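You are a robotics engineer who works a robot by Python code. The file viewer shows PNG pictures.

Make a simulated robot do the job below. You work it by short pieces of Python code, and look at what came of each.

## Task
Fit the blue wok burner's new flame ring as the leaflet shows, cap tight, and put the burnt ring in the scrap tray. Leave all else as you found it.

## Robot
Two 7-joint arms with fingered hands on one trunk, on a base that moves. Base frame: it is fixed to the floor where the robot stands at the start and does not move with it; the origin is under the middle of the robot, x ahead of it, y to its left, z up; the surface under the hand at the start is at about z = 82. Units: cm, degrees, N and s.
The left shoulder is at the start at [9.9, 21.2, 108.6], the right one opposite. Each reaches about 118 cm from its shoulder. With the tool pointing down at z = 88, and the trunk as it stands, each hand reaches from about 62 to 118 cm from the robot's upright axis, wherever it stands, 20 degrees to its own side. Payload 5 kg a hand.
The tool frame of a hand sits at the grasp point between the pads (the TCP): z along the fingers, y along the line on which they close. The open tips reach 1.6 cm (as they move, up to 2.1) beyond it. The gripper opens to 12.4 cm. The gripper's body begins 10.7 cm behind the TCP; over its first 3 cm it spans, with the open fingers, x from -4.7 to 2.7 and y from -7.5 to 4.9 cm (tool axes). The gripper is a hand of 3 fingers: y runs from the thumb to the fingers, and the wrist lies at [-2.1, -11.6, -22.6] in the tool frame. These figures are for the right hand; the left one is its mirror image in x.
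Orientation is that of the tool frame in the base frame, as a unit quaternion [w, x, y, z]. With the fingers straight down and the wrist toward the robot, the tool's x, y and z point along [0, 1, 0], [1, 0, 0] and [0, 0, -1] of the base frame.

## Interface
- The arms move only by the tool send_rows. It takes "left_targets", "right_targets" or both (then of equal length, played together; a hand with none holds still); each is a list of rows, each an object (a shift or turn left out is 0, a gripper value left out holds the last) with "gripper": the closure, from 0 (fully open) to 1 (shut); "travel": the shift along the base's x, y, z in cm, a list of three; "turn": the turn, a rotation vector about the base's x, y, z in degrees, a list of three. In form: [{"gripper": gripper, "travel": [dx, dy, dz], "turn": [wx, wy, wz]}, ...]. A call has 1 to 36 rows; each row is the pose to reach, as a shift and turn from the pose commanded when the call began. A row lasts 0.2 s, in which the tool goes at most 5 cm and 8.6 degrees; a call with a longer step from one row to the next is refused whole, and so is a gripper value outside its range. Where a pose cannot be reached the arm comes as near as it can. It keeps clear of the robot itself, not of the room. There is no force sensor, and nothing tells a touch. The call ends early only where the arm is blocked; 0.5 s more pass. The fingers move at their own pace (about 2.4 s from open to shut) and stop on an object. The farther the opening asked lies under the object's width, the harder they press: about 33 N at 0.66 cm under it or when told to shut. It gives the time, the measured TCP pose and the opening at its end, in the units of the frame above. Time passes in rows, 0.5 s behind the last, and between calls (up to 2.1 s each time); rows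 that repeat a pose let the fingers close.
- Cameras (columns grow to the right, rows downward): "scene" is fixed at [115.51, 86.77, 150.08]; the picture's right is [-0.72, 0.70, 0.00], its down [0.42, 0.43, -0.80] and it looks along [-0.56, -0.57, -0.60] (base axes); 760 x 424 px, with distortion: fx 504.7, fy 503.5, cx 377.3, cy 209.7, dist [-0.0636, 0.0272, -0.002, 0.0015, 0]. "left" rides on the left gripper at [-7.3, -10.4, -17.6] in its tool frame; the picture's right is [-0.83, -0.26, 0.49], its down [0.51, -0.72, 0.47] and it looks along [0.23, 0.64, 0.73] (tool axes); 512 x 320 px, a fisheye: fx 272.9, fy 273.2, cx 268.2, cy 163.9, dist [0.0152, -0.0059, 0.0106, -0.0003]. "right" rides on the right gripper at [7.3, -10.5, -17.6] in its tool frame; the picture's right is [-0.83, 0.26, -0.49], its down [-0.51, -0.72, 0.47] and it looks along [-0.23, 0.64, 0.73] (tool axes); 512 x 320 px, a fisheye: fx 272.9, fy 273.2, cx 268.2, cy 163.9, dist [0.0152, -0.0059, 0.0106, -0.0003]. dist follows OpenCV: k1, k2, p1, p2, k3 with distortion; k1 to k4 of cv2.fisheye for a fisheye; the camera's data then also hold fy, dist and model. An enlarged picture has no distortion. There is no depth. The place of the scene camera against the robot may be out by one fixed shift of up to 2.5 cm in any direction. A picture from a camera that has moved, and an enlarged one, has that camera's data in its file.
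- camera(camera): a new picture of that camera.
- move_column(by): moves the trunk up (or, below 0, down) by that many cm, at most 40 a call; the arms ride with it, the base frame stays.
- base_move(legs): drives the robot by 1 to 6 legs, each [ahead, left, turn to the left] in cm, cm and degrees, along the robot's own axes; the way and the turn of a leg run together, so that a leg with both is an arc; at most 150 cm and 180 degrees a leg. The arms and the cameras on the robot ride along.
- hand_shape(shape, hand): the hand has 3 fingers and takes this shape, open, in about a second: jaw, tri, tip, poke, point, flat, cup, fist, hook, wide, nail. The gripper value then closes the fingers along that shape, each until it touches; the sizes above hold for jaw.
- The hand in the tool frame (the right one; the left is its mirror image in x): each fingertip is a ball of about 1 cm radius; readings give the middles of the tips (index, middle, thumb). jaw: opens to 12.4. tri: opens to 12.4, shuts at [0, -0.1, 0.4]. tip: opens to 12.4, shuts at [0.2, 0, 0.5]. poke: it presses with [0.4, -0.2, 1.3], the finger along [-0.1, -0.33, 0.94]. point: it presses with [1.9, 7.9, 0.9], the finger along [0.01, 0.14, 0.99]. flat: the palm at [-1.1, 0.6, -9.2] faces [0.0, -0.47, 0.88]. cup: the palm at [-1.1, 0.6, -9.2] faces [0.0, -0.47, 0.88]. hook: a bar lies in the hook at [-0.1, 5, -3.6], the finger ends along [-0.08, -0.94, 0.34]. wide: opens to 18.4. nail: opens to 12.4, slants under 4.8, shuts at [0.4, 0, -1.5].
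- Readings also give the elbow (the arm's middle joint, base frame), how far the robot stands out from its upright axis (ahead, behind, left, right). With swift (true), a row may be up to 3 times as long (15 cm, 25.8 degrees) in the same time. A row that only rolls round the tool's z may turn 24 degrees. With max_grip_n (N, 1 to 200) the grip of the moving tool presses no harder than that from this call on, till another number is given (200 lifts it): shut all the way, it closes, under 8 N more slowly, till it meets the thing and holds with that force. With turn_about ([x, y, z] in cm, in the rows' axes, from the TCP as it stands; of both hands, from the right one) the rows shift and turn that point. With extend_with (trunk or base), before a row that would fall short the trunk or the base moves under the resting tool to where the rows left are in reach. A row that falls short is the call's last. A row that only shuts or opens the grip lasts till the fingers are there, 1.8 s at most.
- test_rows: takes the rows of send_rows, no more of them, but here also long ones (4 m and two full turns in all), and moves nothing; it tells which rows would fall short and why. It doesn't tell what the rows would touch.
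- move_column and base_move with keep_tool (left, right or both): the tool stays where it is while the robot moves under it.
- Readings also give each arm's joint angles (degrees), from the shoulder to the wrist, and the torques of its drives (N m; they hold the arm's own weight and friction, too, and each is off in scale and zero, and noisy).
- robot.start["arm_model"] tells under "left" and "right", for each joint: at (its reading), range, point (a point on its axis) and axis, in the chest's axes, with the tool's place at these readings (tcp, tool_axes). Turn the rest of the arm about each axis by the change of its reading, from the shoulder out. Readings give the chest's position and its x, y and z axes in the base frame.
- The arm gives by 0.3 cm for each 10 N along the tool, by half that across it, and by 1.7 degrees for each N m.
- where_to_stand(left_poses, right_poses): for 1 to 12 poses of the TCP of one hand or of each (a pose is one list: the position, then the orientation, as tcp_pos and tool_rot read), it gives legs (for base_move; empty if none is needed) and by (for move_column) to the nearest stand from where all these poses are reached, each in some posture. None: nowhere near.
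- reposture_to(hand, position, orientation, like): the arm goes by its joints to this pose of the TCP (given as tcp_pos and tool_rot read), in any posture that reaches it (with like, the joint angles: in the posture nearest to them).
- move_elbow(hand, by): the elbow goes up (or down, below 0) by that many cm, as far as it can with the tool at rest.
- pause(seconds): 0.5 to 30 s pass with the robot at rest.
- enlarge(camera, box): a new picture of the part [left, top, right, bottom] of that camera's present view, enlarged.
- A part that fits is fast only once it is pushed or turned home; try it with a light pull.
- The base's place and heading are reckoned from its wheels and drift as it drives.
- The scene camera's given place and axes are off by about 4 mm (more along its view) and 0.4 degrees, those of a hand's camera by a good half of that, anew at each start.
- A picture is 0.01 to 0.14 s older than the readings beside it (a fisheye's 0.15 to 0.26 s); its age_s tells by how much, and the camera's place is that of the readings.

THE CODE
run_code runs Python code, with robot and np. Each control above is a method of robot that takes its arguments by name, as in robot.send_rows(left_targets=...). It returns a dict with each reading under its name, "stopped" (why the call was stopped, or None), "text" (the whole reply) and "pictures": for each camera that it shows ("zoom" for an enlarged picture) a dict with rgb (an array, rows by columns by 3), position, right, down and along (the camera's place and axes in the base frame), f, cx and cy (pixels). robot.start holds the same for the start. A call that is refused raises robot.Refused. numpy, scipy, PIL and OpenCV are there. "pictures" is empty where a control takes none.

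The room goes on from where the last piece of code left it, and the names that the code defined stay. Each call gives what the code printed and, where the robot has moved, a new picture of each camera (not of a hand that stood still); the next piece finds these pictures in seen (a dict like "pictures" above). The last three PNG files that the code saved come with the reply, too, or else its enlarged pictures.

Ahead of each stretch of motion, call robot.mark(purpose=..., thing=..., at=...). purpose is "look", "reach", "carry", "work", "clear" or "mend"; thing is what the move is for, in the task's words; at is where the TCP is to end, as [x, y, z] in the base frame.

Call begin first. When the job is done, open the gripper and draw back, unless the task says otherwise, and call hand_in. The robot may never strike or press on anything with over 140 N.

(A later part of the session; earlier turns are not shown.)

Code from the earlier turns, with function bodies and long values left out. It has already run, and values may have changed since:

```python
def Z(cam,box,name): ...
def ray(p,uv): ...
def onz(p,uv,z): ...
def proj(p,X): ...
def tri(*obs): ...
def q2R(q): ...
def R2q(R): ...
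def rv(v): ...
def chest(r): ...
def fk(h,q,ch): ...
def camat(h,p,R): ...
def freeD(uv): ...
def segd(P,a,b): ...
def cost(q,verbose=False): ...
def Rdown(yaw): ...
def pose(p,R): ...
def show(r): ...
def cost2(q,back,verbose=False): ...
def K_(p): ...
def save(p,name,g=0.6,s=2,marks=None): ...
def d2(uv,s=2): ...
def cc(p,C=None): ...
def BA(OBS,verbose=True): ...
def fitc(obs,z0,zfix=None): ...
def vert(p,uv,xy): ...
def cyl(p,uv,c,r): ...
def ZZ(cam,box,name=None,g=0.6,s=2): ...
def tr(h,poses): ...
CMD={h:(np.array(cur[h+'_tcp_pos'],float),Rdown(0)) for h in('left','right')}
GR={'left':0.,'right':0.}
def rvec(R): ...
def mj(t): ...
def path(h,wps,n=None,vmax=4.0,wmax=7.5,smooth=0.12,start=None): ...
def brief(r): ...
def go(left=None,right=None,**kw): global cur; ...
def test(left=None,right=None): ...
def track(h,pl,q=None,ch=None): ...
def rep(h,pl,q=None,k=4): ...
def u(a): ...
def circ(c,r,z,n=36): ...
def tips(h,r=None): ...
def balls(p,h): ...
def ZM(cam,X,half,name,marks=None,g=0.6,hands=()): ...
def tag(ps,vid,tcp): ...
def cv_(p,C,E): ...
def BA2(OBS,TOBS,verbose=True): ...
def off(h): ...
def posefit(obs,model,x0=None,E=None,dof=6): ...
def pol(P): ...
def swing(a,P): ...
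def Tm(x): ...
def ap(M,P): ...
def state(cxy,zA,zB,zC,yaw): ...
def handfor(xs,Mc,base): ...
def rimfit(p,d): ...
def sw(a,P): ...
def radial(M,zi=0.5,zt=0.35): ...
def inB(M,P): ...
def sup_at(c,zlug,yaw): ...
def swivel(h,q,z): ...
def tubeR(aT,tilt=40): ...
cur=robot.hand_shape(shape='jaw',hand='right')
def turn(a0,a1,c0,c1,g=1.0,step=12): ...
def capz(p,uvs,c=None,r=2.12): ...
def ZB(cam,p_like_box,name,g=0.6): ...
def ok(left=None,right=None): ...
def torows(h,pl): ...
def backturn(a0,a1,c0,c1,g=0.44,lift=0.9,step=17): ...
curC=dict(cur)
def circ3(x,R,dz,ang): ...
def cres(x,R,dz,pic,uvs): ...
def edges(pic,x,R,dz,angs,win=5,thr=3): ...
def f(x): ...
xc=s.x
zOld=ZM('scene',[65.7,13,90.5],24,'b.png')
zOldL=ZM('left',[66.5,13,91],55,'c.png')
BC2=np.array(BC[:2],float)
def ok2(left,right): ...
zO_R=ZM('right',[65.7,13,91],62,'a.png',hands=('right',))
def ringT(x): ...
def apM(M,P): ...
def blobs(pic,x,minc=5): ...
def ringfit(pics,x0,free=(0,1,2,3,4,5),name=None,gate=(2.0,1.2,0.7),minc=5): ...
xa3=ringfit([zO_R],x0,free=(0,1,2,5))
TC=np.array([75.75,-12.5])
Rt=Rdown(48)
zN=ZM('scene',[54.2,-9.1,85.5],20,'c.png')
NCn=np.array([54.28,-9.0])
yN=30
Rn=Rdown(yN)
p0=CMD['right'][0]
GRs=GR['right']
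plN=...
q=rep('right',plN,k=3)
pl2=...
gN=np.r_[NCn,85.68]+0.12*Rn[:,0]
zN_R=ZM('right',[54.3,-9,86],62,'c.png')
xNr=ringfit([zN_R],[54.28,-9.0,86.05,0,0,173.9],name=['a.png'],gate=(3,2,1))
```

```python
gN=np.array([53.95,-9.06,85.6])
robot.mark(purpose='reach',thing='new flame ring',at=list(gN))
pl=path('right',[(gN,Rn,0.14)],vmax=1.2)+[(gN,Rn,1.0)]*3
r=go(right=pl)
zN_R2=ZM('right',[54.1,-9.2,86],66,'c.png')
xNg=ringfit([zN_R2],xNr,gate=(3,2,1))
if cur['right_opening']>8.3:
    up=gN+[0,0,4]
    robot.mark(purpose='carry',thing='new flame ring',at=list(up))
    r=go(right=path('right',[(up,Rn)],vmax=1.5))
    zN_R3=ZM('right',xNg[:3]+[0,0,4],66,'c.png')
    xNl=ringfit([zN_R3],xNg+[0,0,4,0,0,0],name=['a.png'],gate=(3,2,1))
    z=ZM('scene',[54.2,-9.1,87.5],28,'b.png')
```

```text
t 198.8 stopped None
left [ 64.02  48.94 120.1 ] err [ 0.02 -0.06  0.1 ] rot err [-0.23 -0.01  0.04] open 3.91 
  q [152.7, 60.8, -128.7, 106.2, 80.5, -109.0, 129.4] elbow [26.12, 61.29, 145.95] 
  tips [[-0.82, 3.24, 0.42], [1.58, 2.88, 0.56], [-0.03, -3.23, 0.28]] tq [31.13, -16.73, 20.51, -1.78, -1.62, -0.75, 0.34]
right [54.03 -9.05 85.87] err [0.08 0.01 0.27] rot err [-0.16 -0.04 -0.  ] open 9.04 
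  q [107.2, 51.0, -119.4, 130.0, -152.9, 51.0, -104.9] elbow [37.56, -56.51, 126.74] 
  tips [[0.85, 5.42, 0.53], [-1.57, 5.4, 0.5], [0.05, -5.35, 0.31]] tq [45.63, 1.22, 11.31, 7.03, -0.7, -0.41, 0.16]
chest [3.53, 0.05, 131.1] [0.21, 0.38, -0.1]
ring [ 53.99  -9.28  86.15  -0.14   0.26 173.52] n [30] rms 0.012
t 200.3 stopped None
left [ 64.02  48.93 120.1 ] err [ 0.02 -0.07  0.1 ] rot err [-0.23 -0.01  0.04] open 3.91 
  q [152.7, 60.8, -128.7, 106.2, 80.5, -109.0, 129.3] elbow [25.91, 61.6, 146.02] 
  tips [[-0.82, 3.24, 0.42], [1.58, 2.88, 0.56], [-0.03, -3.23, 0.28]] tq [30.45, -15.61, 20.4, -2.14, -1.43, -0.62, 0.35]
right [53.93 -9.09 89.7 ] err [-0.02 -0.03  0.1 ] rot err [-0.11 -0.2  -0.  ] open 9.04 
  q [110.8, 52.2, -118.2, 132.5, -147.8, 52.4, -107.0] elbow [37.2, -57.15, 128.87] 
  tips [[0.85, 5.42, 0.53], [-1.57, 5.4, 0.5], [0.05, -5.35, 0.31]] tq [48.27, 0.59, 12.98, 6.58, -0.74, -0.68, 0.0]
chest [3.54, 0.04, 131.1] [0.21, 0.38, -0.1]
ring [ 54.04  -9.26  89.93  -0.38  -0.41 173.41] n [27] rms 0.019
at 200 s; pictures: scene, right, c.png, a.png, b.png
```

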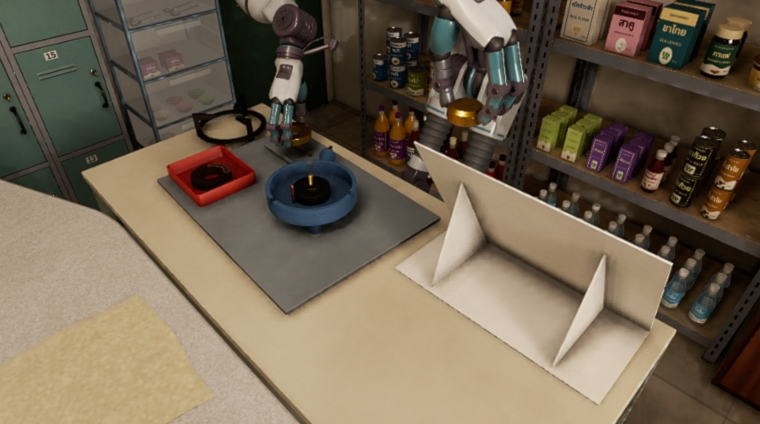

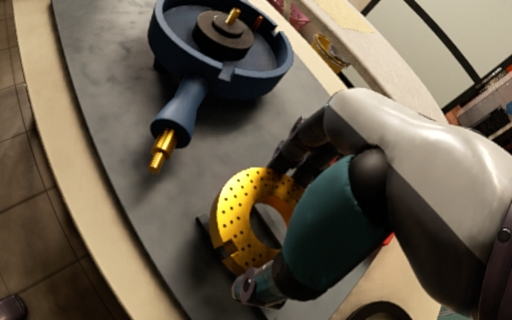

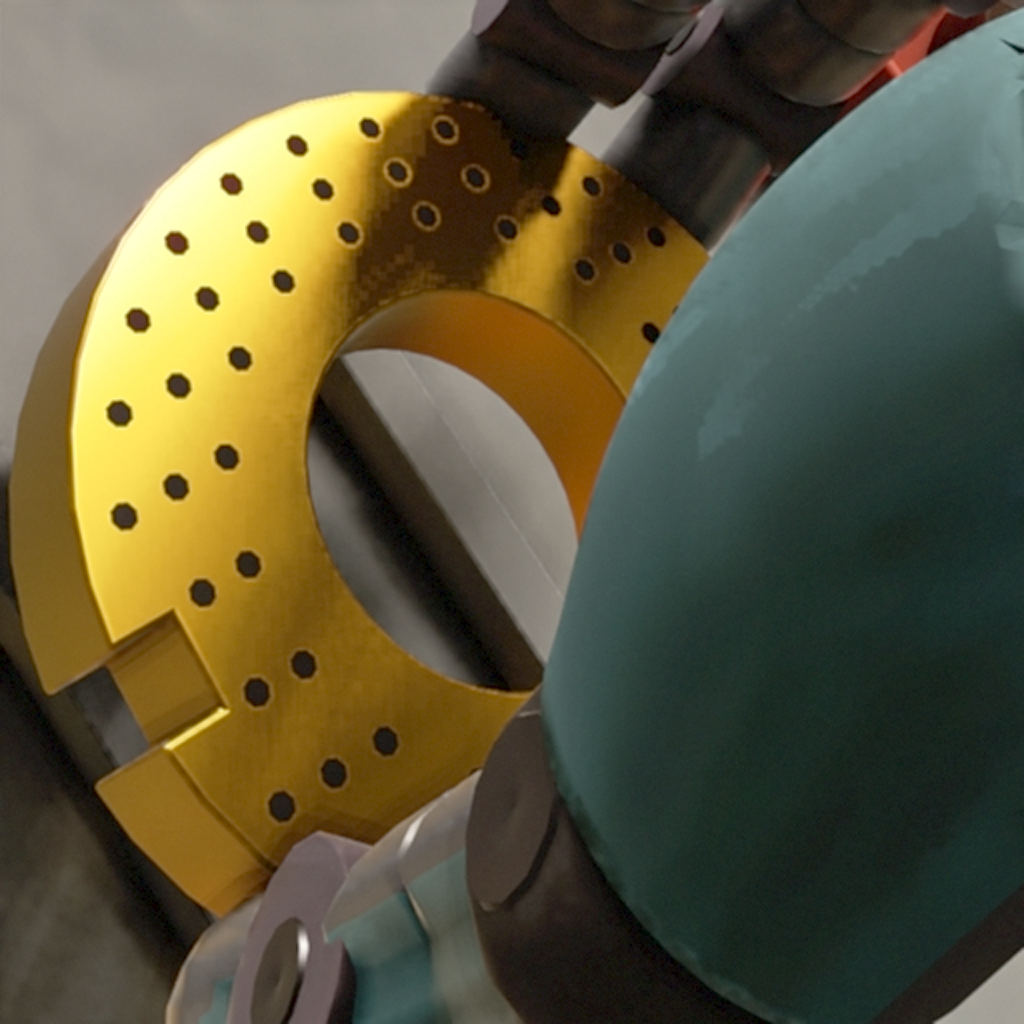

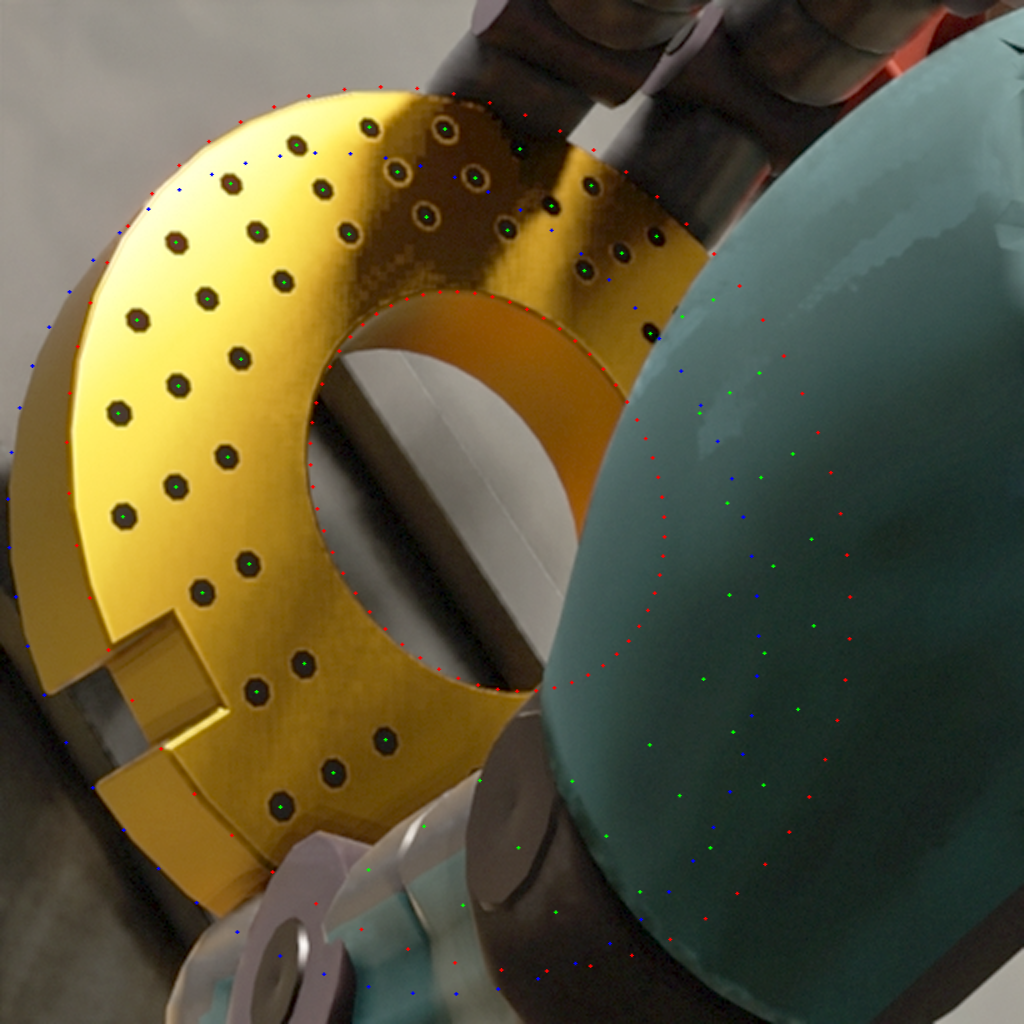

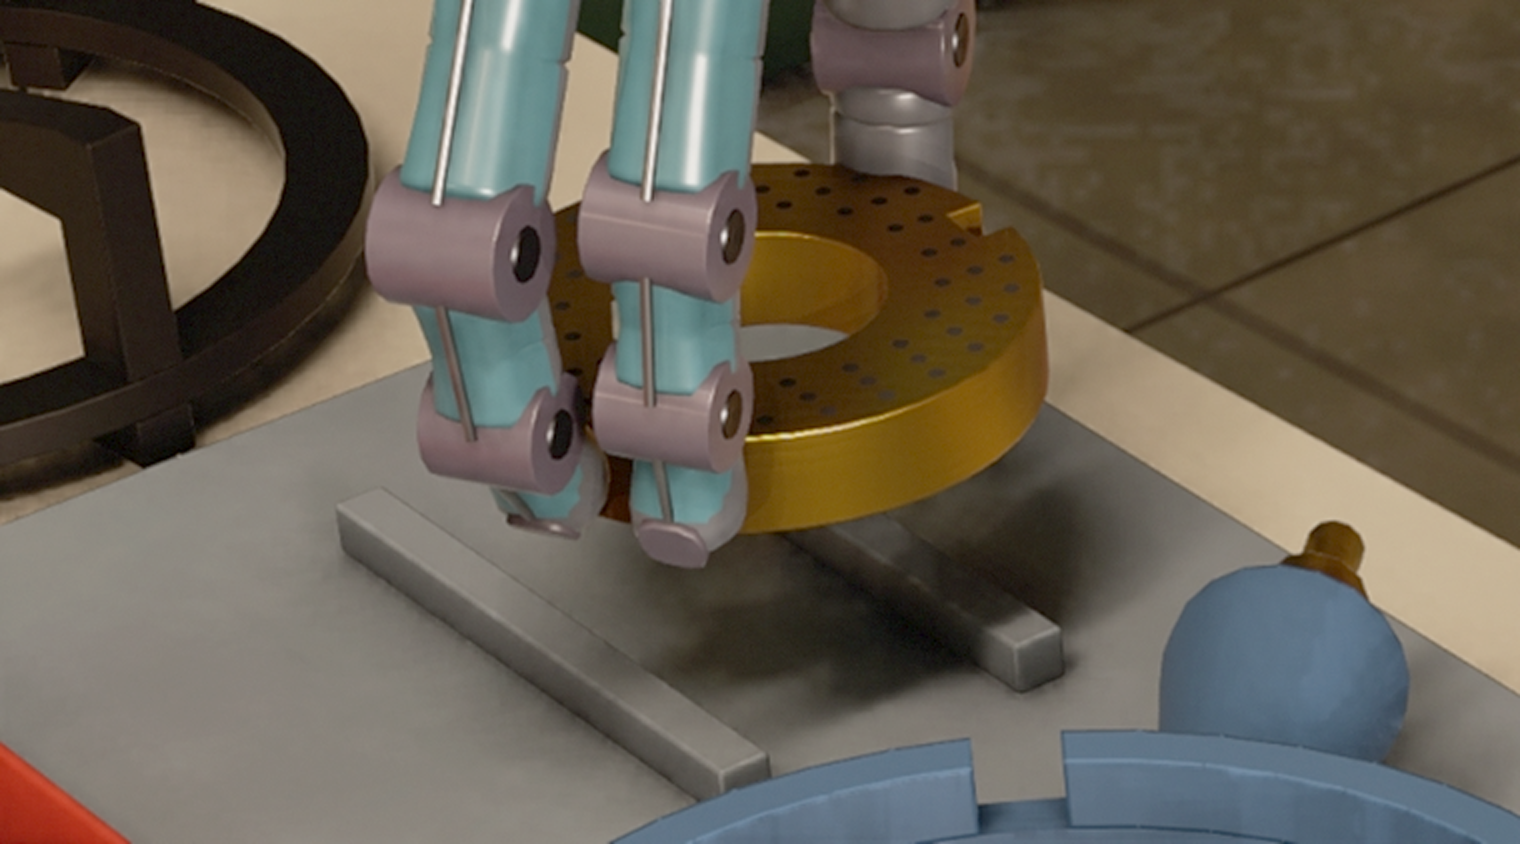

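```python
def HM(r,h): 
    M=np.eye(4);M[:3,:3]=q2R(r[h+'_tool_rot']);M[:3,3]=r[h+'_tcp_pos'];return M
RINH=np.linalg.inv(HM(cur,'right'))@ringT(np.r_[xNl[:3],-0.2,-0.1,xNl[5]])
Hd=ringT([65.68,13.05,94.4,0,0,-6.3])@np.linalg.inv(RINH)
print(Hd[:3,3],rvec(Hd[:3,:3]@Rdown(-150).T))
hv=Hd[:3,3]-[0,0,0.12];Rh=Rdown(-149.7)
pl=path('right',[(gN+[1.0,1.5,9.5],Rdown(5)),([58.5,0,97],Rdown(-50)),([63.5,9,97],Rdown(-115)),(hv+[0,0,1.8],Rdown(-144)),(hv,Rh)],vmax=2.6,wmax=7.6)
rep('right',pl,k=5)
if ok(right=pl):
    robot.mark(purpose='carry',thing='new flame ring',at=list(hv))
    r=go(right=pl)
    zH_R=ZM('right',[66.2,13,93.5],72,'c.png')
    Mr_=HM(cur,'right')@RINH
    xH=ringfit([zH_R],np.r_[Mr_[:3,3],0,0,-6.3],name=['a.png'],gate=(3,2,1))
    zH_S=ZM('scene',[65.7,13,92],28,'b.png')
```

```text
[65.79 12.88 94.18] [-0.09  0.1   0.29]
0 [ 111.   52. -118.  133. -148.   54. -105.] el [ 37. -57. 129.] wr [ 45. -16. 113.] e0.0 leaf 56.2
5 [ 110.   41. -108.  134. -140.   86.  -73.] el [ 44. -50. 129.] wr [ 44.  -7. 118.] e0.0 leaf 48.5
10 [ 106.   25. -100.  121. -124.  110.  -43.] el [ 50. -38. 126.] wr [ 48.   5. 119.] e0.0 leaf 36.3
15 [ 111.   12. -104.  102.  -99.  113.  -11.] el [ 53. -28. 130.] wr [ 57.  15. 120.] e0.0 leaf 25.3
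20 [ 110.    3. -103.   80.  -80.  113.   14.] el [ 53. -21. 129.] wr [ 67.  21. 119.] e0.0 leaf 21.1
25 [ 106.   -1. -100.   64.  -70.  110.   35.] el [ 53. -17. 125.] wr [ 75.  21. 117.] e0.0 leaf 23.2
26 [ 105.   -1. -100.   64.  -70.  109.   36.] el [ 53. -17. 125.] wr [ 75.  21. 117.] e0.0 leaf 23.3
right 27 every row is in reach
t 206.2 stopped None
left [ 64.04  48.93 120.1 ] err [ 0.04 -0.07  0.1 ] rot err [-0.23 -0.01  0.04] open 3.93 
  q [152.5, 60.7, -128.7, 106.1, 80.5, -108.9, 129.4] elbow [26.08, 61.73, 145.92] 
  tips [[-0.77, 3.28, 0.51], [1.58, 2.88, 0.56], [-0.03, -3.23, 0.28]] tq [31.13, -16.66, 20.18, -2.62, -1.43, -0.58, 0.45]
right [65.79 12.92 94.21] err [0.   0.04 0.15] rot err [-0.11 -0.2  -0.05] open 9.05 
  q [108.8, -1.5, -106.1, 63.5, -64.0, 105.7, 34.4] elbow [53.17, -16.45, 128.01] 
  tips [[0.94, 5.44, 0.49], [-1.57, 5.4, 0.5], [0.05, -5.35, 0.31]] tq [73.35, 0.04, 12.79, -1.05, 0.61, 0.92, 0.04]
chest [3.47, -0.03, 131.22] [0.21, 0.38, -0.1]
ring [65.77 13.07 94.45 -0.09 -0.42 -6.17] n [35] rms 0.008
at 206 s; pictures: scene, right, c.png, a.png, b.png
```

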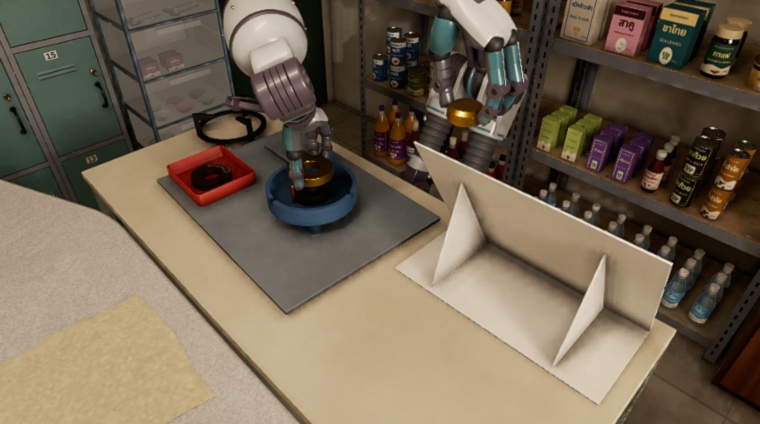

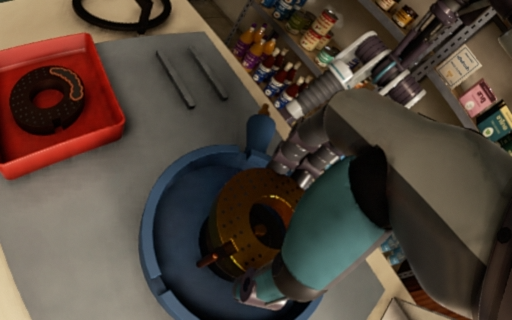

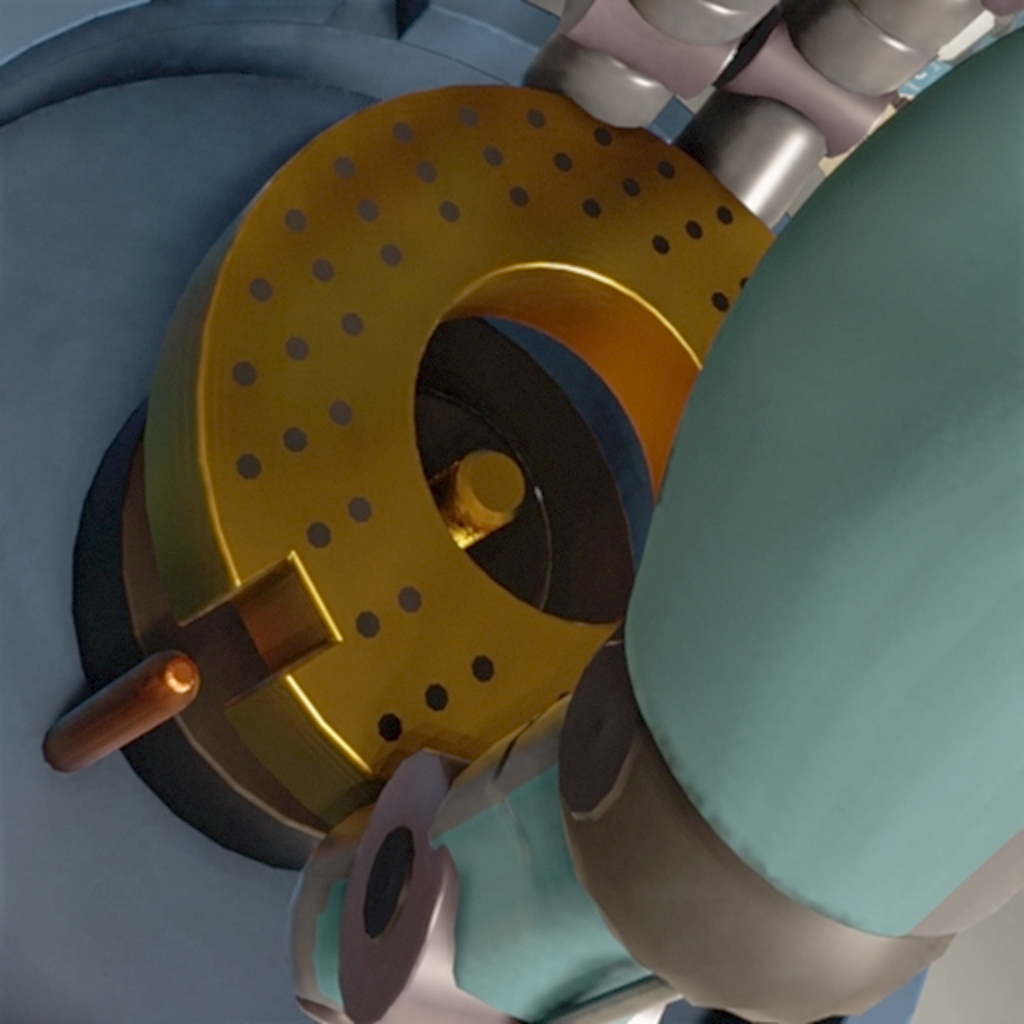

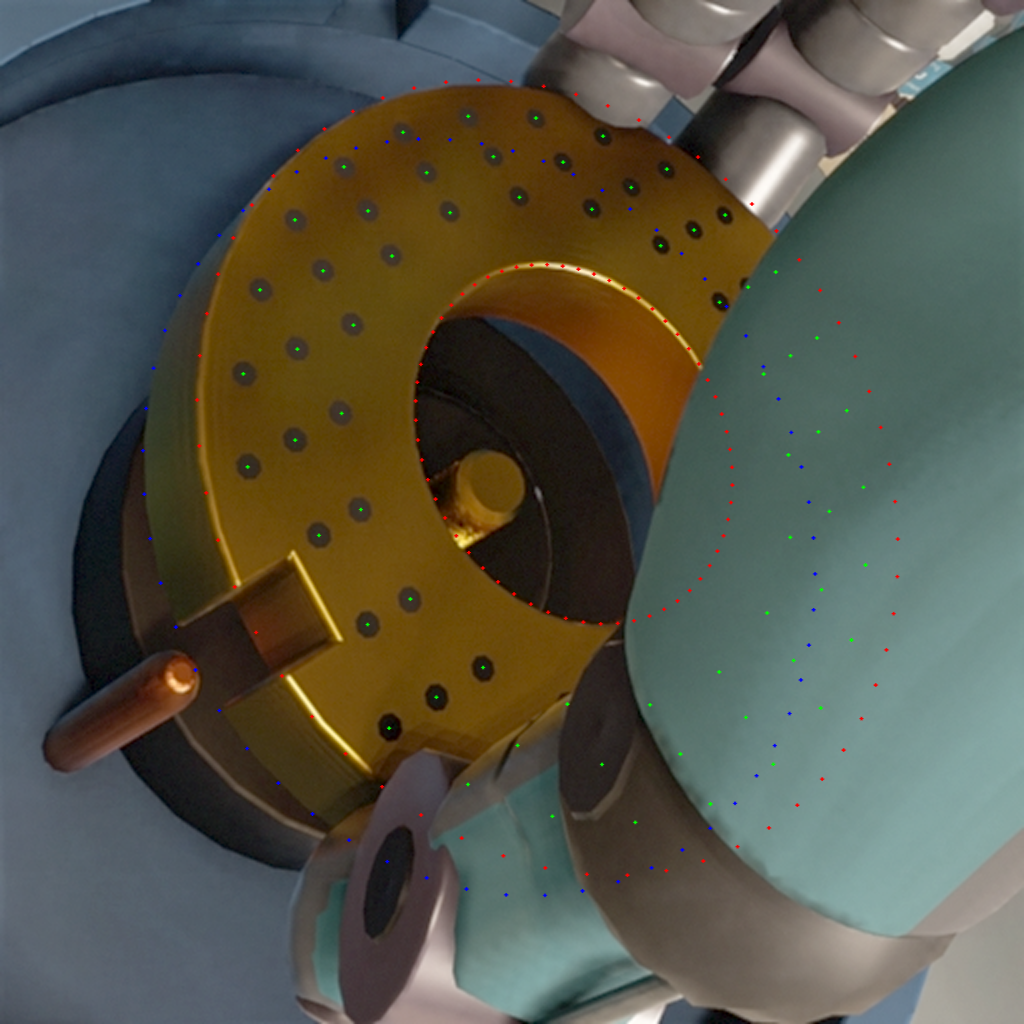

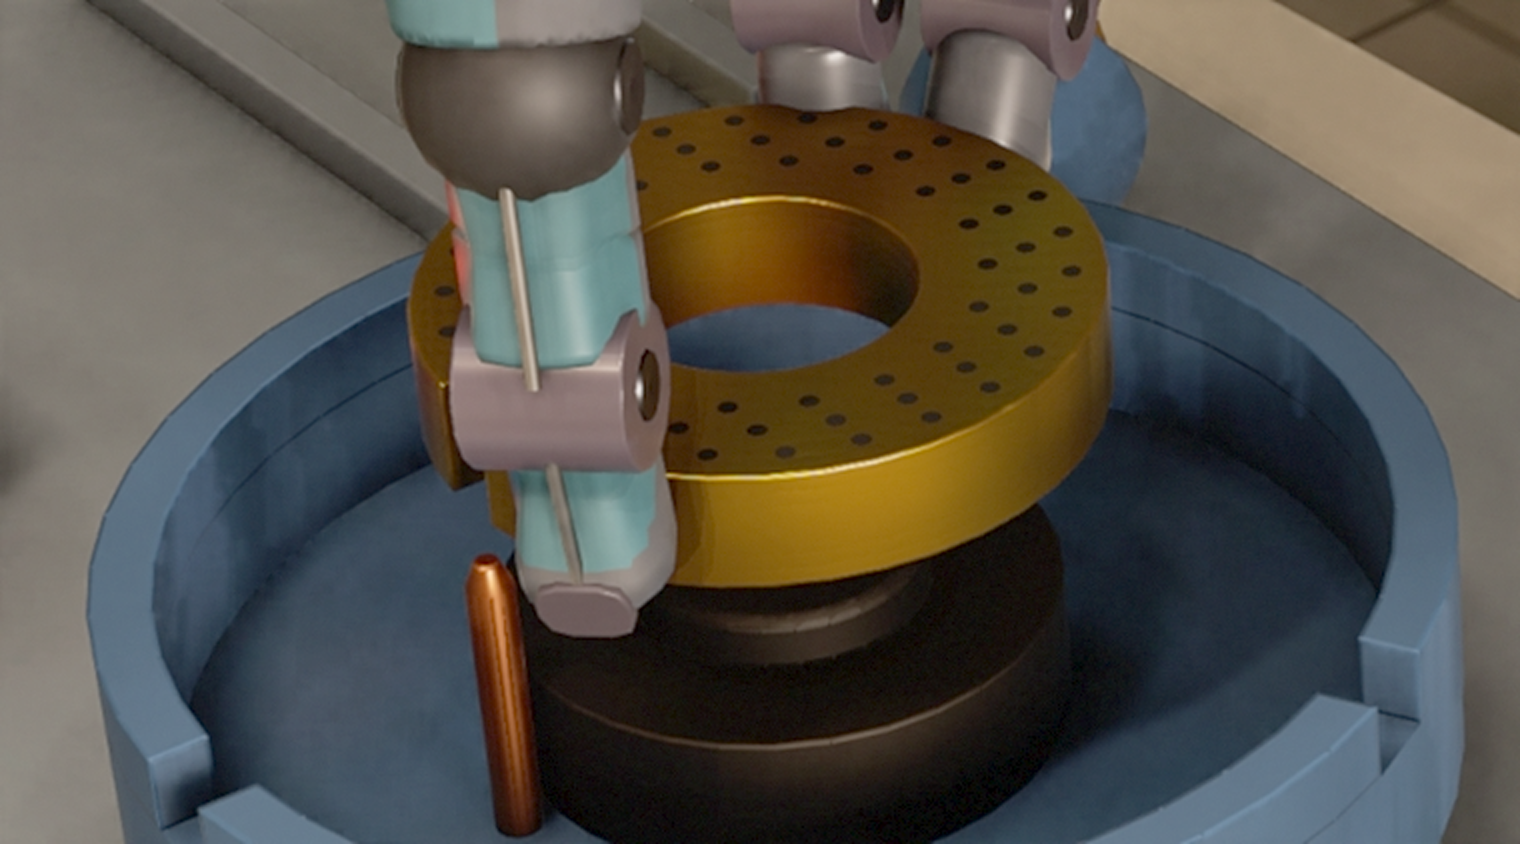

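```python
def rayin(pic,uv,x):
    q=cc(pic);Mi=np.linalg.inv(ringT(x));return apM(Mi,q['position']),Mi[:3,:3]@ray(q,d2(uv))
def trir(rs):
    A=np.zeros((3,3));b=np.zeros(3)
    for o,d in rs: M=np.eye(3)-np.outer(d,d);A+=M;b+=M@o
    X=np.linalg.solve(A,b);return X,np.array([np.linalg.norm(np.cross(d,X-o)) for o,d in rs])
xs_=ringfit([zOld],[65.69,13.07,91.25,0,0,-6.3],free=(0,1,5),minc=3)
xl_=ringfit([zOldL],[65.77,13,91.35,0,0,-6.3],free=(0,1,2,5))
STUD,e=trir([rayin(zO_R,(593,453),xa3),rayin(zOld,(757,294),xs_)]);print('stud',STUD,e)
PIN,e=trir([rayin(zO_R,(379,72),xa3),rayin(zOld,(431,478),xs_),rayin(zOldL,(777,358),xl_)]);print('pin',PIN,e)
# now
xHs=ringfit([zH_S],[65.77,13.07,94.45,0,0,-6.2],free=(0,1,5),minc=3,gate=(3,2,1))
print('seat in scene frame',xs_)
q=cc(zH_R)
a_=ray(q,d2((491,482)));b_=ray(q,d2((180,676)));o=np.array(q['position'])
for zt in (91.15,91.25,91.35):
    s_=o+a_*(zt+STUD[2]-o[2])/a_[2];p_=o+b_*(zt+PIN[2]-o[2])/b_[2]
    print(zt,s_,p_,'dist %.3f want %.3f'%(np.linalg.norm((p_-s_)[:2]),np.linalg.norm((PIN-STUD)[:2])),'dir',np.degrees(np.arctan2(*(p_-s_)[1::-1])),np.degrees(np.arctan2(*(PIN-STUD)[1::-1])))
print(xH)
```

```text
ring [65.69 13.07 91.25  0.    0.   -6.34] n [41] rms 0.018
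ring [65.77 13.   91.35  0.    0.   -6.14] n [29] rms 0.011
stud [-0.01  0.01  1.2 ] [0.01 0.01]
pin [4.54 0.02 0.47] [0.01 0.01 0.01]
ring [65.62 13.16 94.45  0.    0.   -6.21] n [44] rms 0.017
seat in scene frame [65.69 13.07 91.25  0.    0.   -6.34]
91.15 [65.81 12.98 92.35] [70.28 12.55 91.62] dist 4.496 want 4.554 dir -5.437910793049118 0.057623182255466976
91.25 [65.87 12.97 92.45] [70.32 12.55 91.72] dist 4.471 want 4.554 dir -5.437884112091523 0.057623182255466976
91.35 [65.94 12.97 92.55] [70.36 12.54 91.82] dist 4.446 want 4.554 dir -5.4378571324879195 0.057623182255466976
[65.77 13.07 94.45 -0.09 -0.42 -6.17]
at 206 s; pictures: none, as the robot has not moved
```

```python
t1=hv+[0.07,-0.09,-2.25]
robot.mark(purpose='carry',thing='new flame ring',at=list(t1-[0,0,0.95]))
r=go(right=path('right',[(hv+[0.07,-0.09,-0.5],Rh),(t1,Rh)],vmax=0.7,smooth=0.05))
def ringcheck(zt):
    global zH_R,zH_S
    zH_R=ZM('right',[66.2,13,zt],68,'c.png')
    Mr_=HM(cur,'right')@RINH
    xH=ringfit([zH_R],np.r_[Mr_[:3,3],0,0,-6.3],gate=(3,2,1))
    zH_S=ZM('scene',[65.7,13,90.5],24,'b.png')
    xs=ringfit([zH_S],[65.69,13.07,xH[2],0,0,-6.2],free=(0,1,5),minc=3,gate=(3,2,1))
    return xH,xs
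xH,xHs=ringcheck(92.2)
```

```text
t 207.9 stopped None
left [ 64.04  48.95 120.09] err [ 0.04 -0.05  0.09] rot err [-0.23 -0.01  0.04] open 3.93 
  q [152.5, 60.7, -128.8, 106.1, 80.5, -108.9, 129.4] elbow [26.08, 61.39, 146.29] 
  tips [[-0.77, 3.28, 0.51], [1.58, 2.88, 0.56], [-0.03, -3.23, 0.28]] tq [30.45, -16.93, 19.17, -1.96, -1.53, -0.58, 0.41]
right [65.85 12.79 92.06] err [-0.01  0.    0.25] rot err [ 0.04 -0.16  0.11] open 9.05 
  q [106.2, -1.6, -105.0, 62.3, -66.9, 105.8, 33.8] elbow [52.86, -16.46, 126.08] 
  tips [[0.94, 5.44, 0.49], [-1.57, 5.4, 0.5], [0.05, -5.35, 0.31]] tq [71.76, -1.66, 11.71, -0.69, 0.53, 1.11, 0.07]
chest [3.46, -0.01, 131.26] [0.21, 0.38, -0.1]
ring [65.93 12.86 92.28 -0.24 -0.45 -6.06] n [35] rms 0.008
ring [65.8  13.07 92.28  0.    0.   -6.1 ] n [43] rms 0.015
at 208 s; pictures: scene, right, c.png, b.png
```

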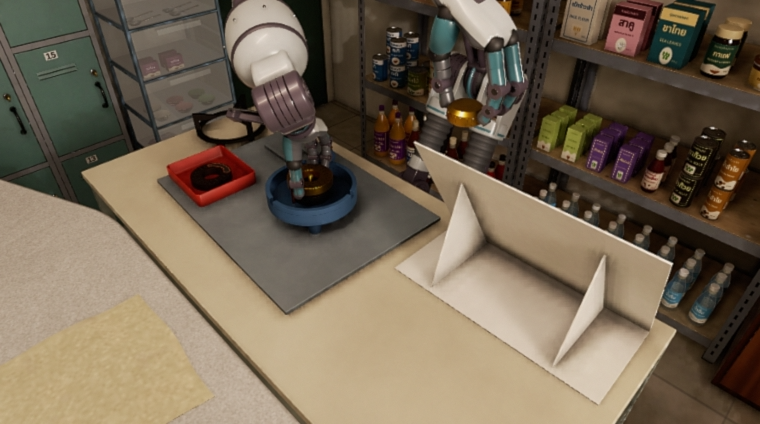

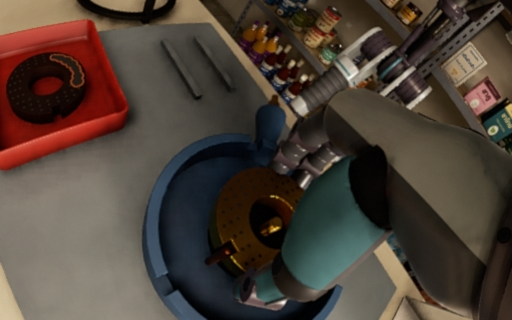

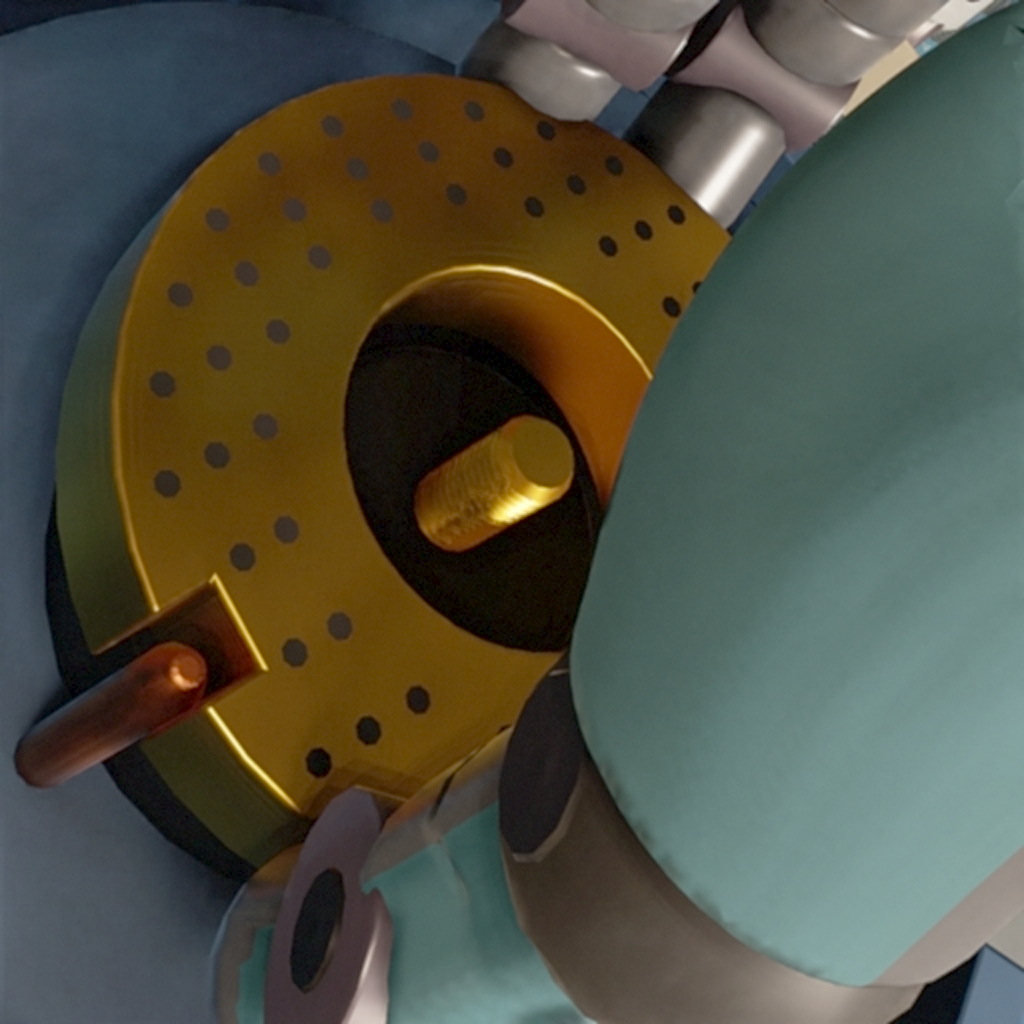

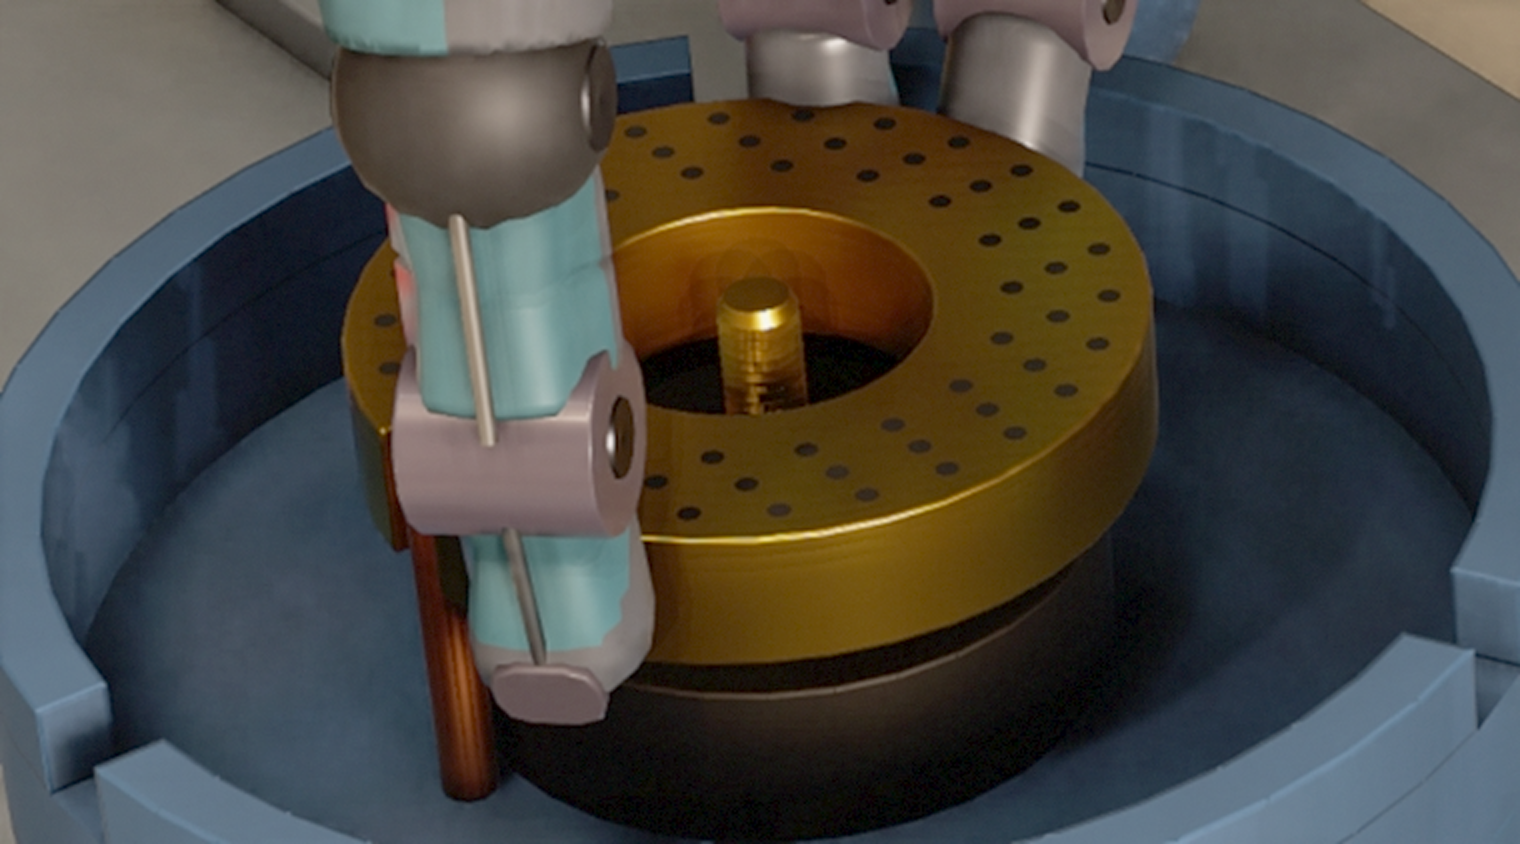

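```python
xHs2=ringfit([zH_S],np.r_[xHs[:3],xH[3:5],xHs[5]],free=(0,1,5),minc=3)
S_,e=trir([rayin(zH_R,(543,451),xH),rayin(zH_S,(757,294),xHs2)]);print('stud in ring frame',S_,e,'world offset',ringT(xH)[:3,:3]@(S_-STUD))
o,d=rayin(zH_R,(187,669),xH);P_=o+d*(S_[2]-(STUD[2]-PIN[2])-o[2])/d[2];print('pin in ring frame',P_)
```

```text
ring [65.79 13.05 92.28 -0.24 -0.45 -6.  ] n [43] rms 0.011
stud in ring frame [-0.06  0.13  0.24] [0. 0.] world offset [-0.03  0.12 -0.96]
pin in ring frame [ 4.5   0.13 -0.49]
at 208 s; pictures: none, as the robot has not moved
```

```python
t2=t1+[-0.03,0.12,-1.2]
robot.mark(purpose='carry',thing='new flame ring',at=list(t2))
pl=[(t1+[-0.03,0.12,dz],Rh,1.0) for dz in(-0.05,-0.2,-0.45,-0.7,-0.95,-1.12,-1.2)]
r=go(right=pl)
xH,xHs=ringcheck(91.3)
```

```text
t 209.4 stopped None
left [ 63.99  48.92 120.12] err [-0.01 -0.08  0.12] rot err [-0.23 -0.01  0.04] open 3.93 
  q [152.4, 60.7, -128.8, 106.1, 80.5, -108.9, 129.4] elbow [26.08, 61.39, 146.29] 
  tips [[-0.77, 3.28, 0.51], [1.58, 2.88, 0.56], [-0.03, -3.23, 0.28]] tq [29.74, -16.61, 19.47, -2.65, -1.42, -0.49, 0.35]
right [65.89 12.95 91.03] err [0.06 0.04 0.42] rot err [0.   0.   0.11] open 9.05 
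  q [104.6, -1.9, -103.7, 61.3, -68.8, 106.5, 33.7] elbow [52.61, -16.03, 124.69] 
  tips [[0.94, 5.44, 0.49], [-1.57, 5.4, 0.5], [0.05, -5.35, 0.31]] tq [63.77, -3.88, 10.19, 0.42, 0.61, 0.32, -0.18]
chest [3.42, -0.04, 131.11] [0.21, 0.38, -0.1]
ring [65.81 13.07 91.38 -0.24 -0.07 -6.04] n [36] rms 0.018
ring [65.79 13.25 91.38  0.    0.   -6.01] n [42] rms 0.010
at 209 s; pictures: scene, right, c.png, b.png
```

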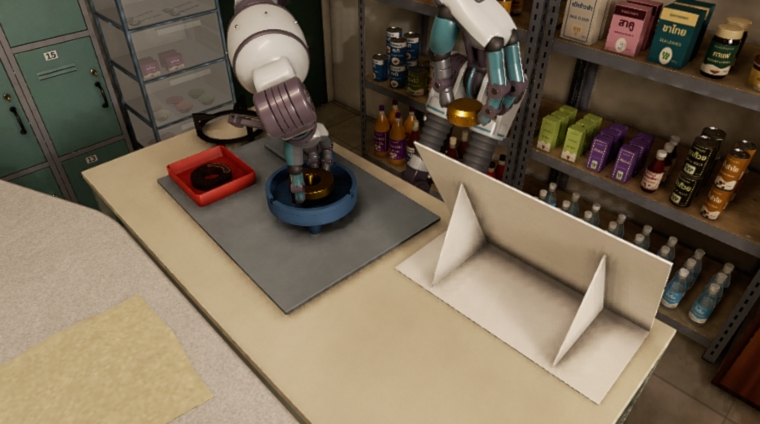

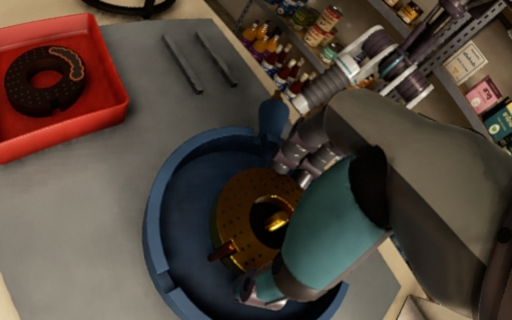

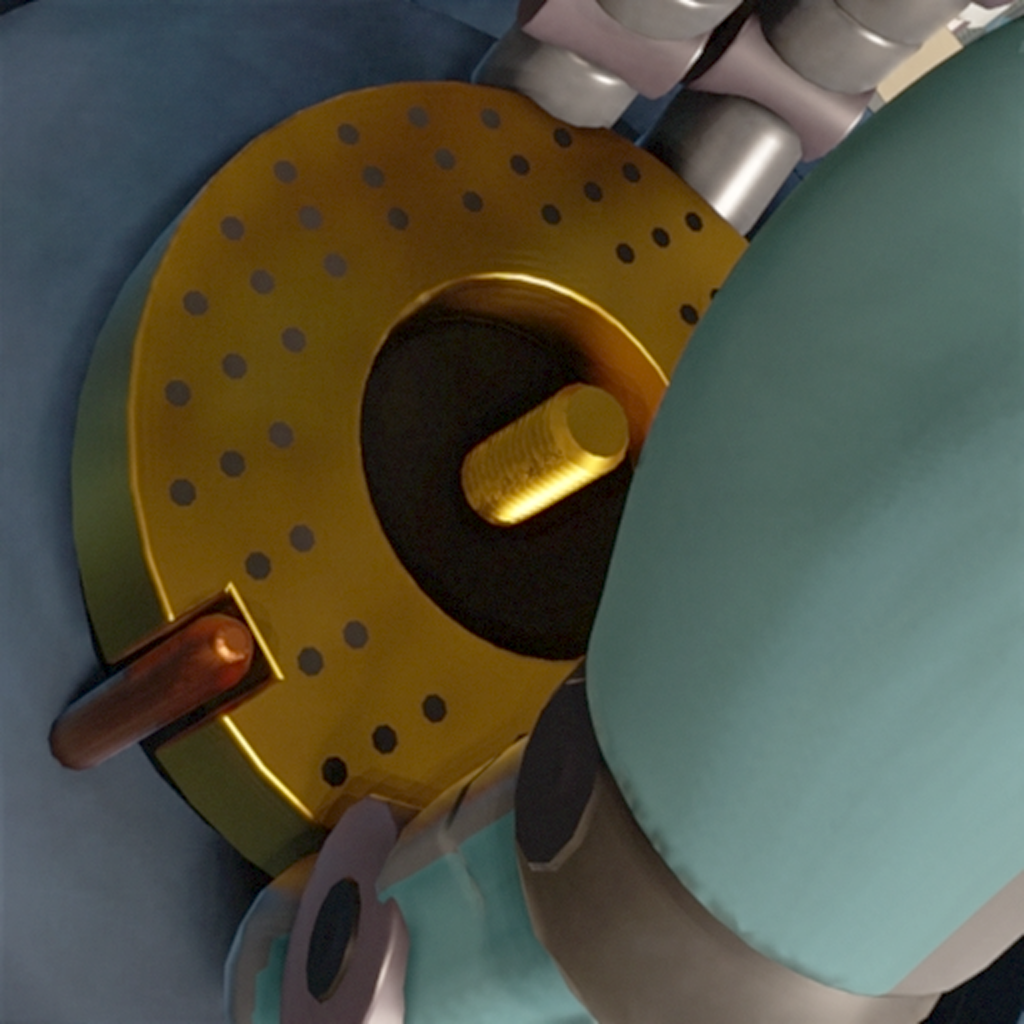

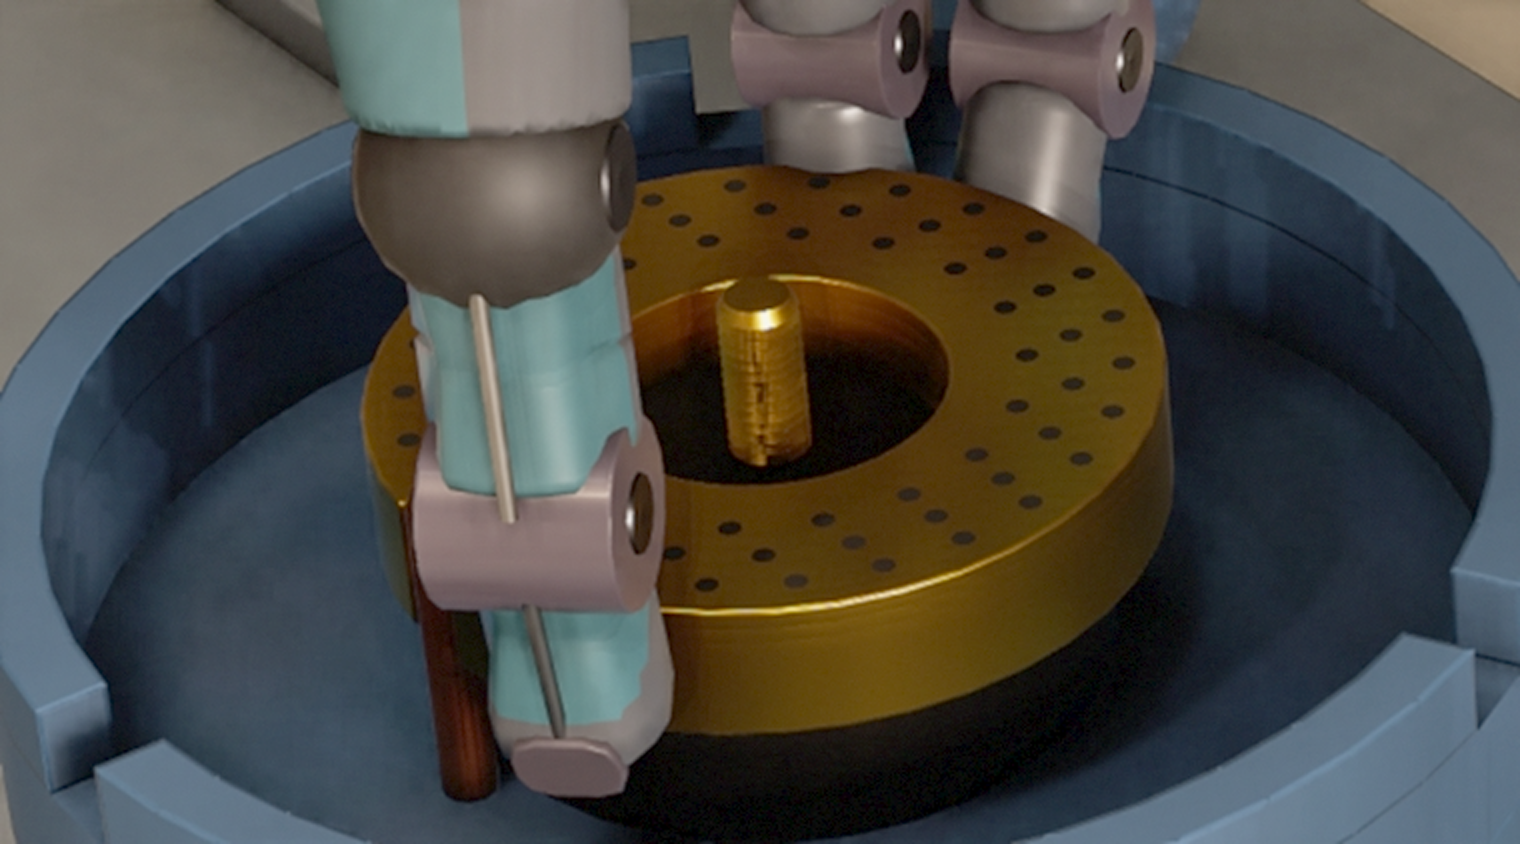

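```python
CAPH=np.linalg.inv(HM(curC,'left'))@ringT(np.r_[xc[:5],0])
Mc_=HM(cur,'left')@CAPH
zc_l2=ZM('left',apM(HM(cur,'left')@np.linalg.inv(HM(curC,'left')),np.array([65.7,13,95.])),60,'c.png')
xc2=np.r_[Mc_[:3,3],xc[3:]]
mk=[(circ3(xc2,xc[5],0,np.arange(0,360,10.)),(255,0,0)),(circ3(xc2,xc[6],xc[7],np.arange(0,360,10.)),(0,255,0)),(circ3(xc2,xc[6],xc[8],np.arange(0,360,10.)),(0,0,255))]
save(cc(zc_l2),'a.png',0.6,2,mk)
zc_s2=ZM('scene',xc2[:3]-[0,0,.5],36,'b.png',marks=mk)
```

```text
at 209 s; pictures: c.png, a.png, b.png
```

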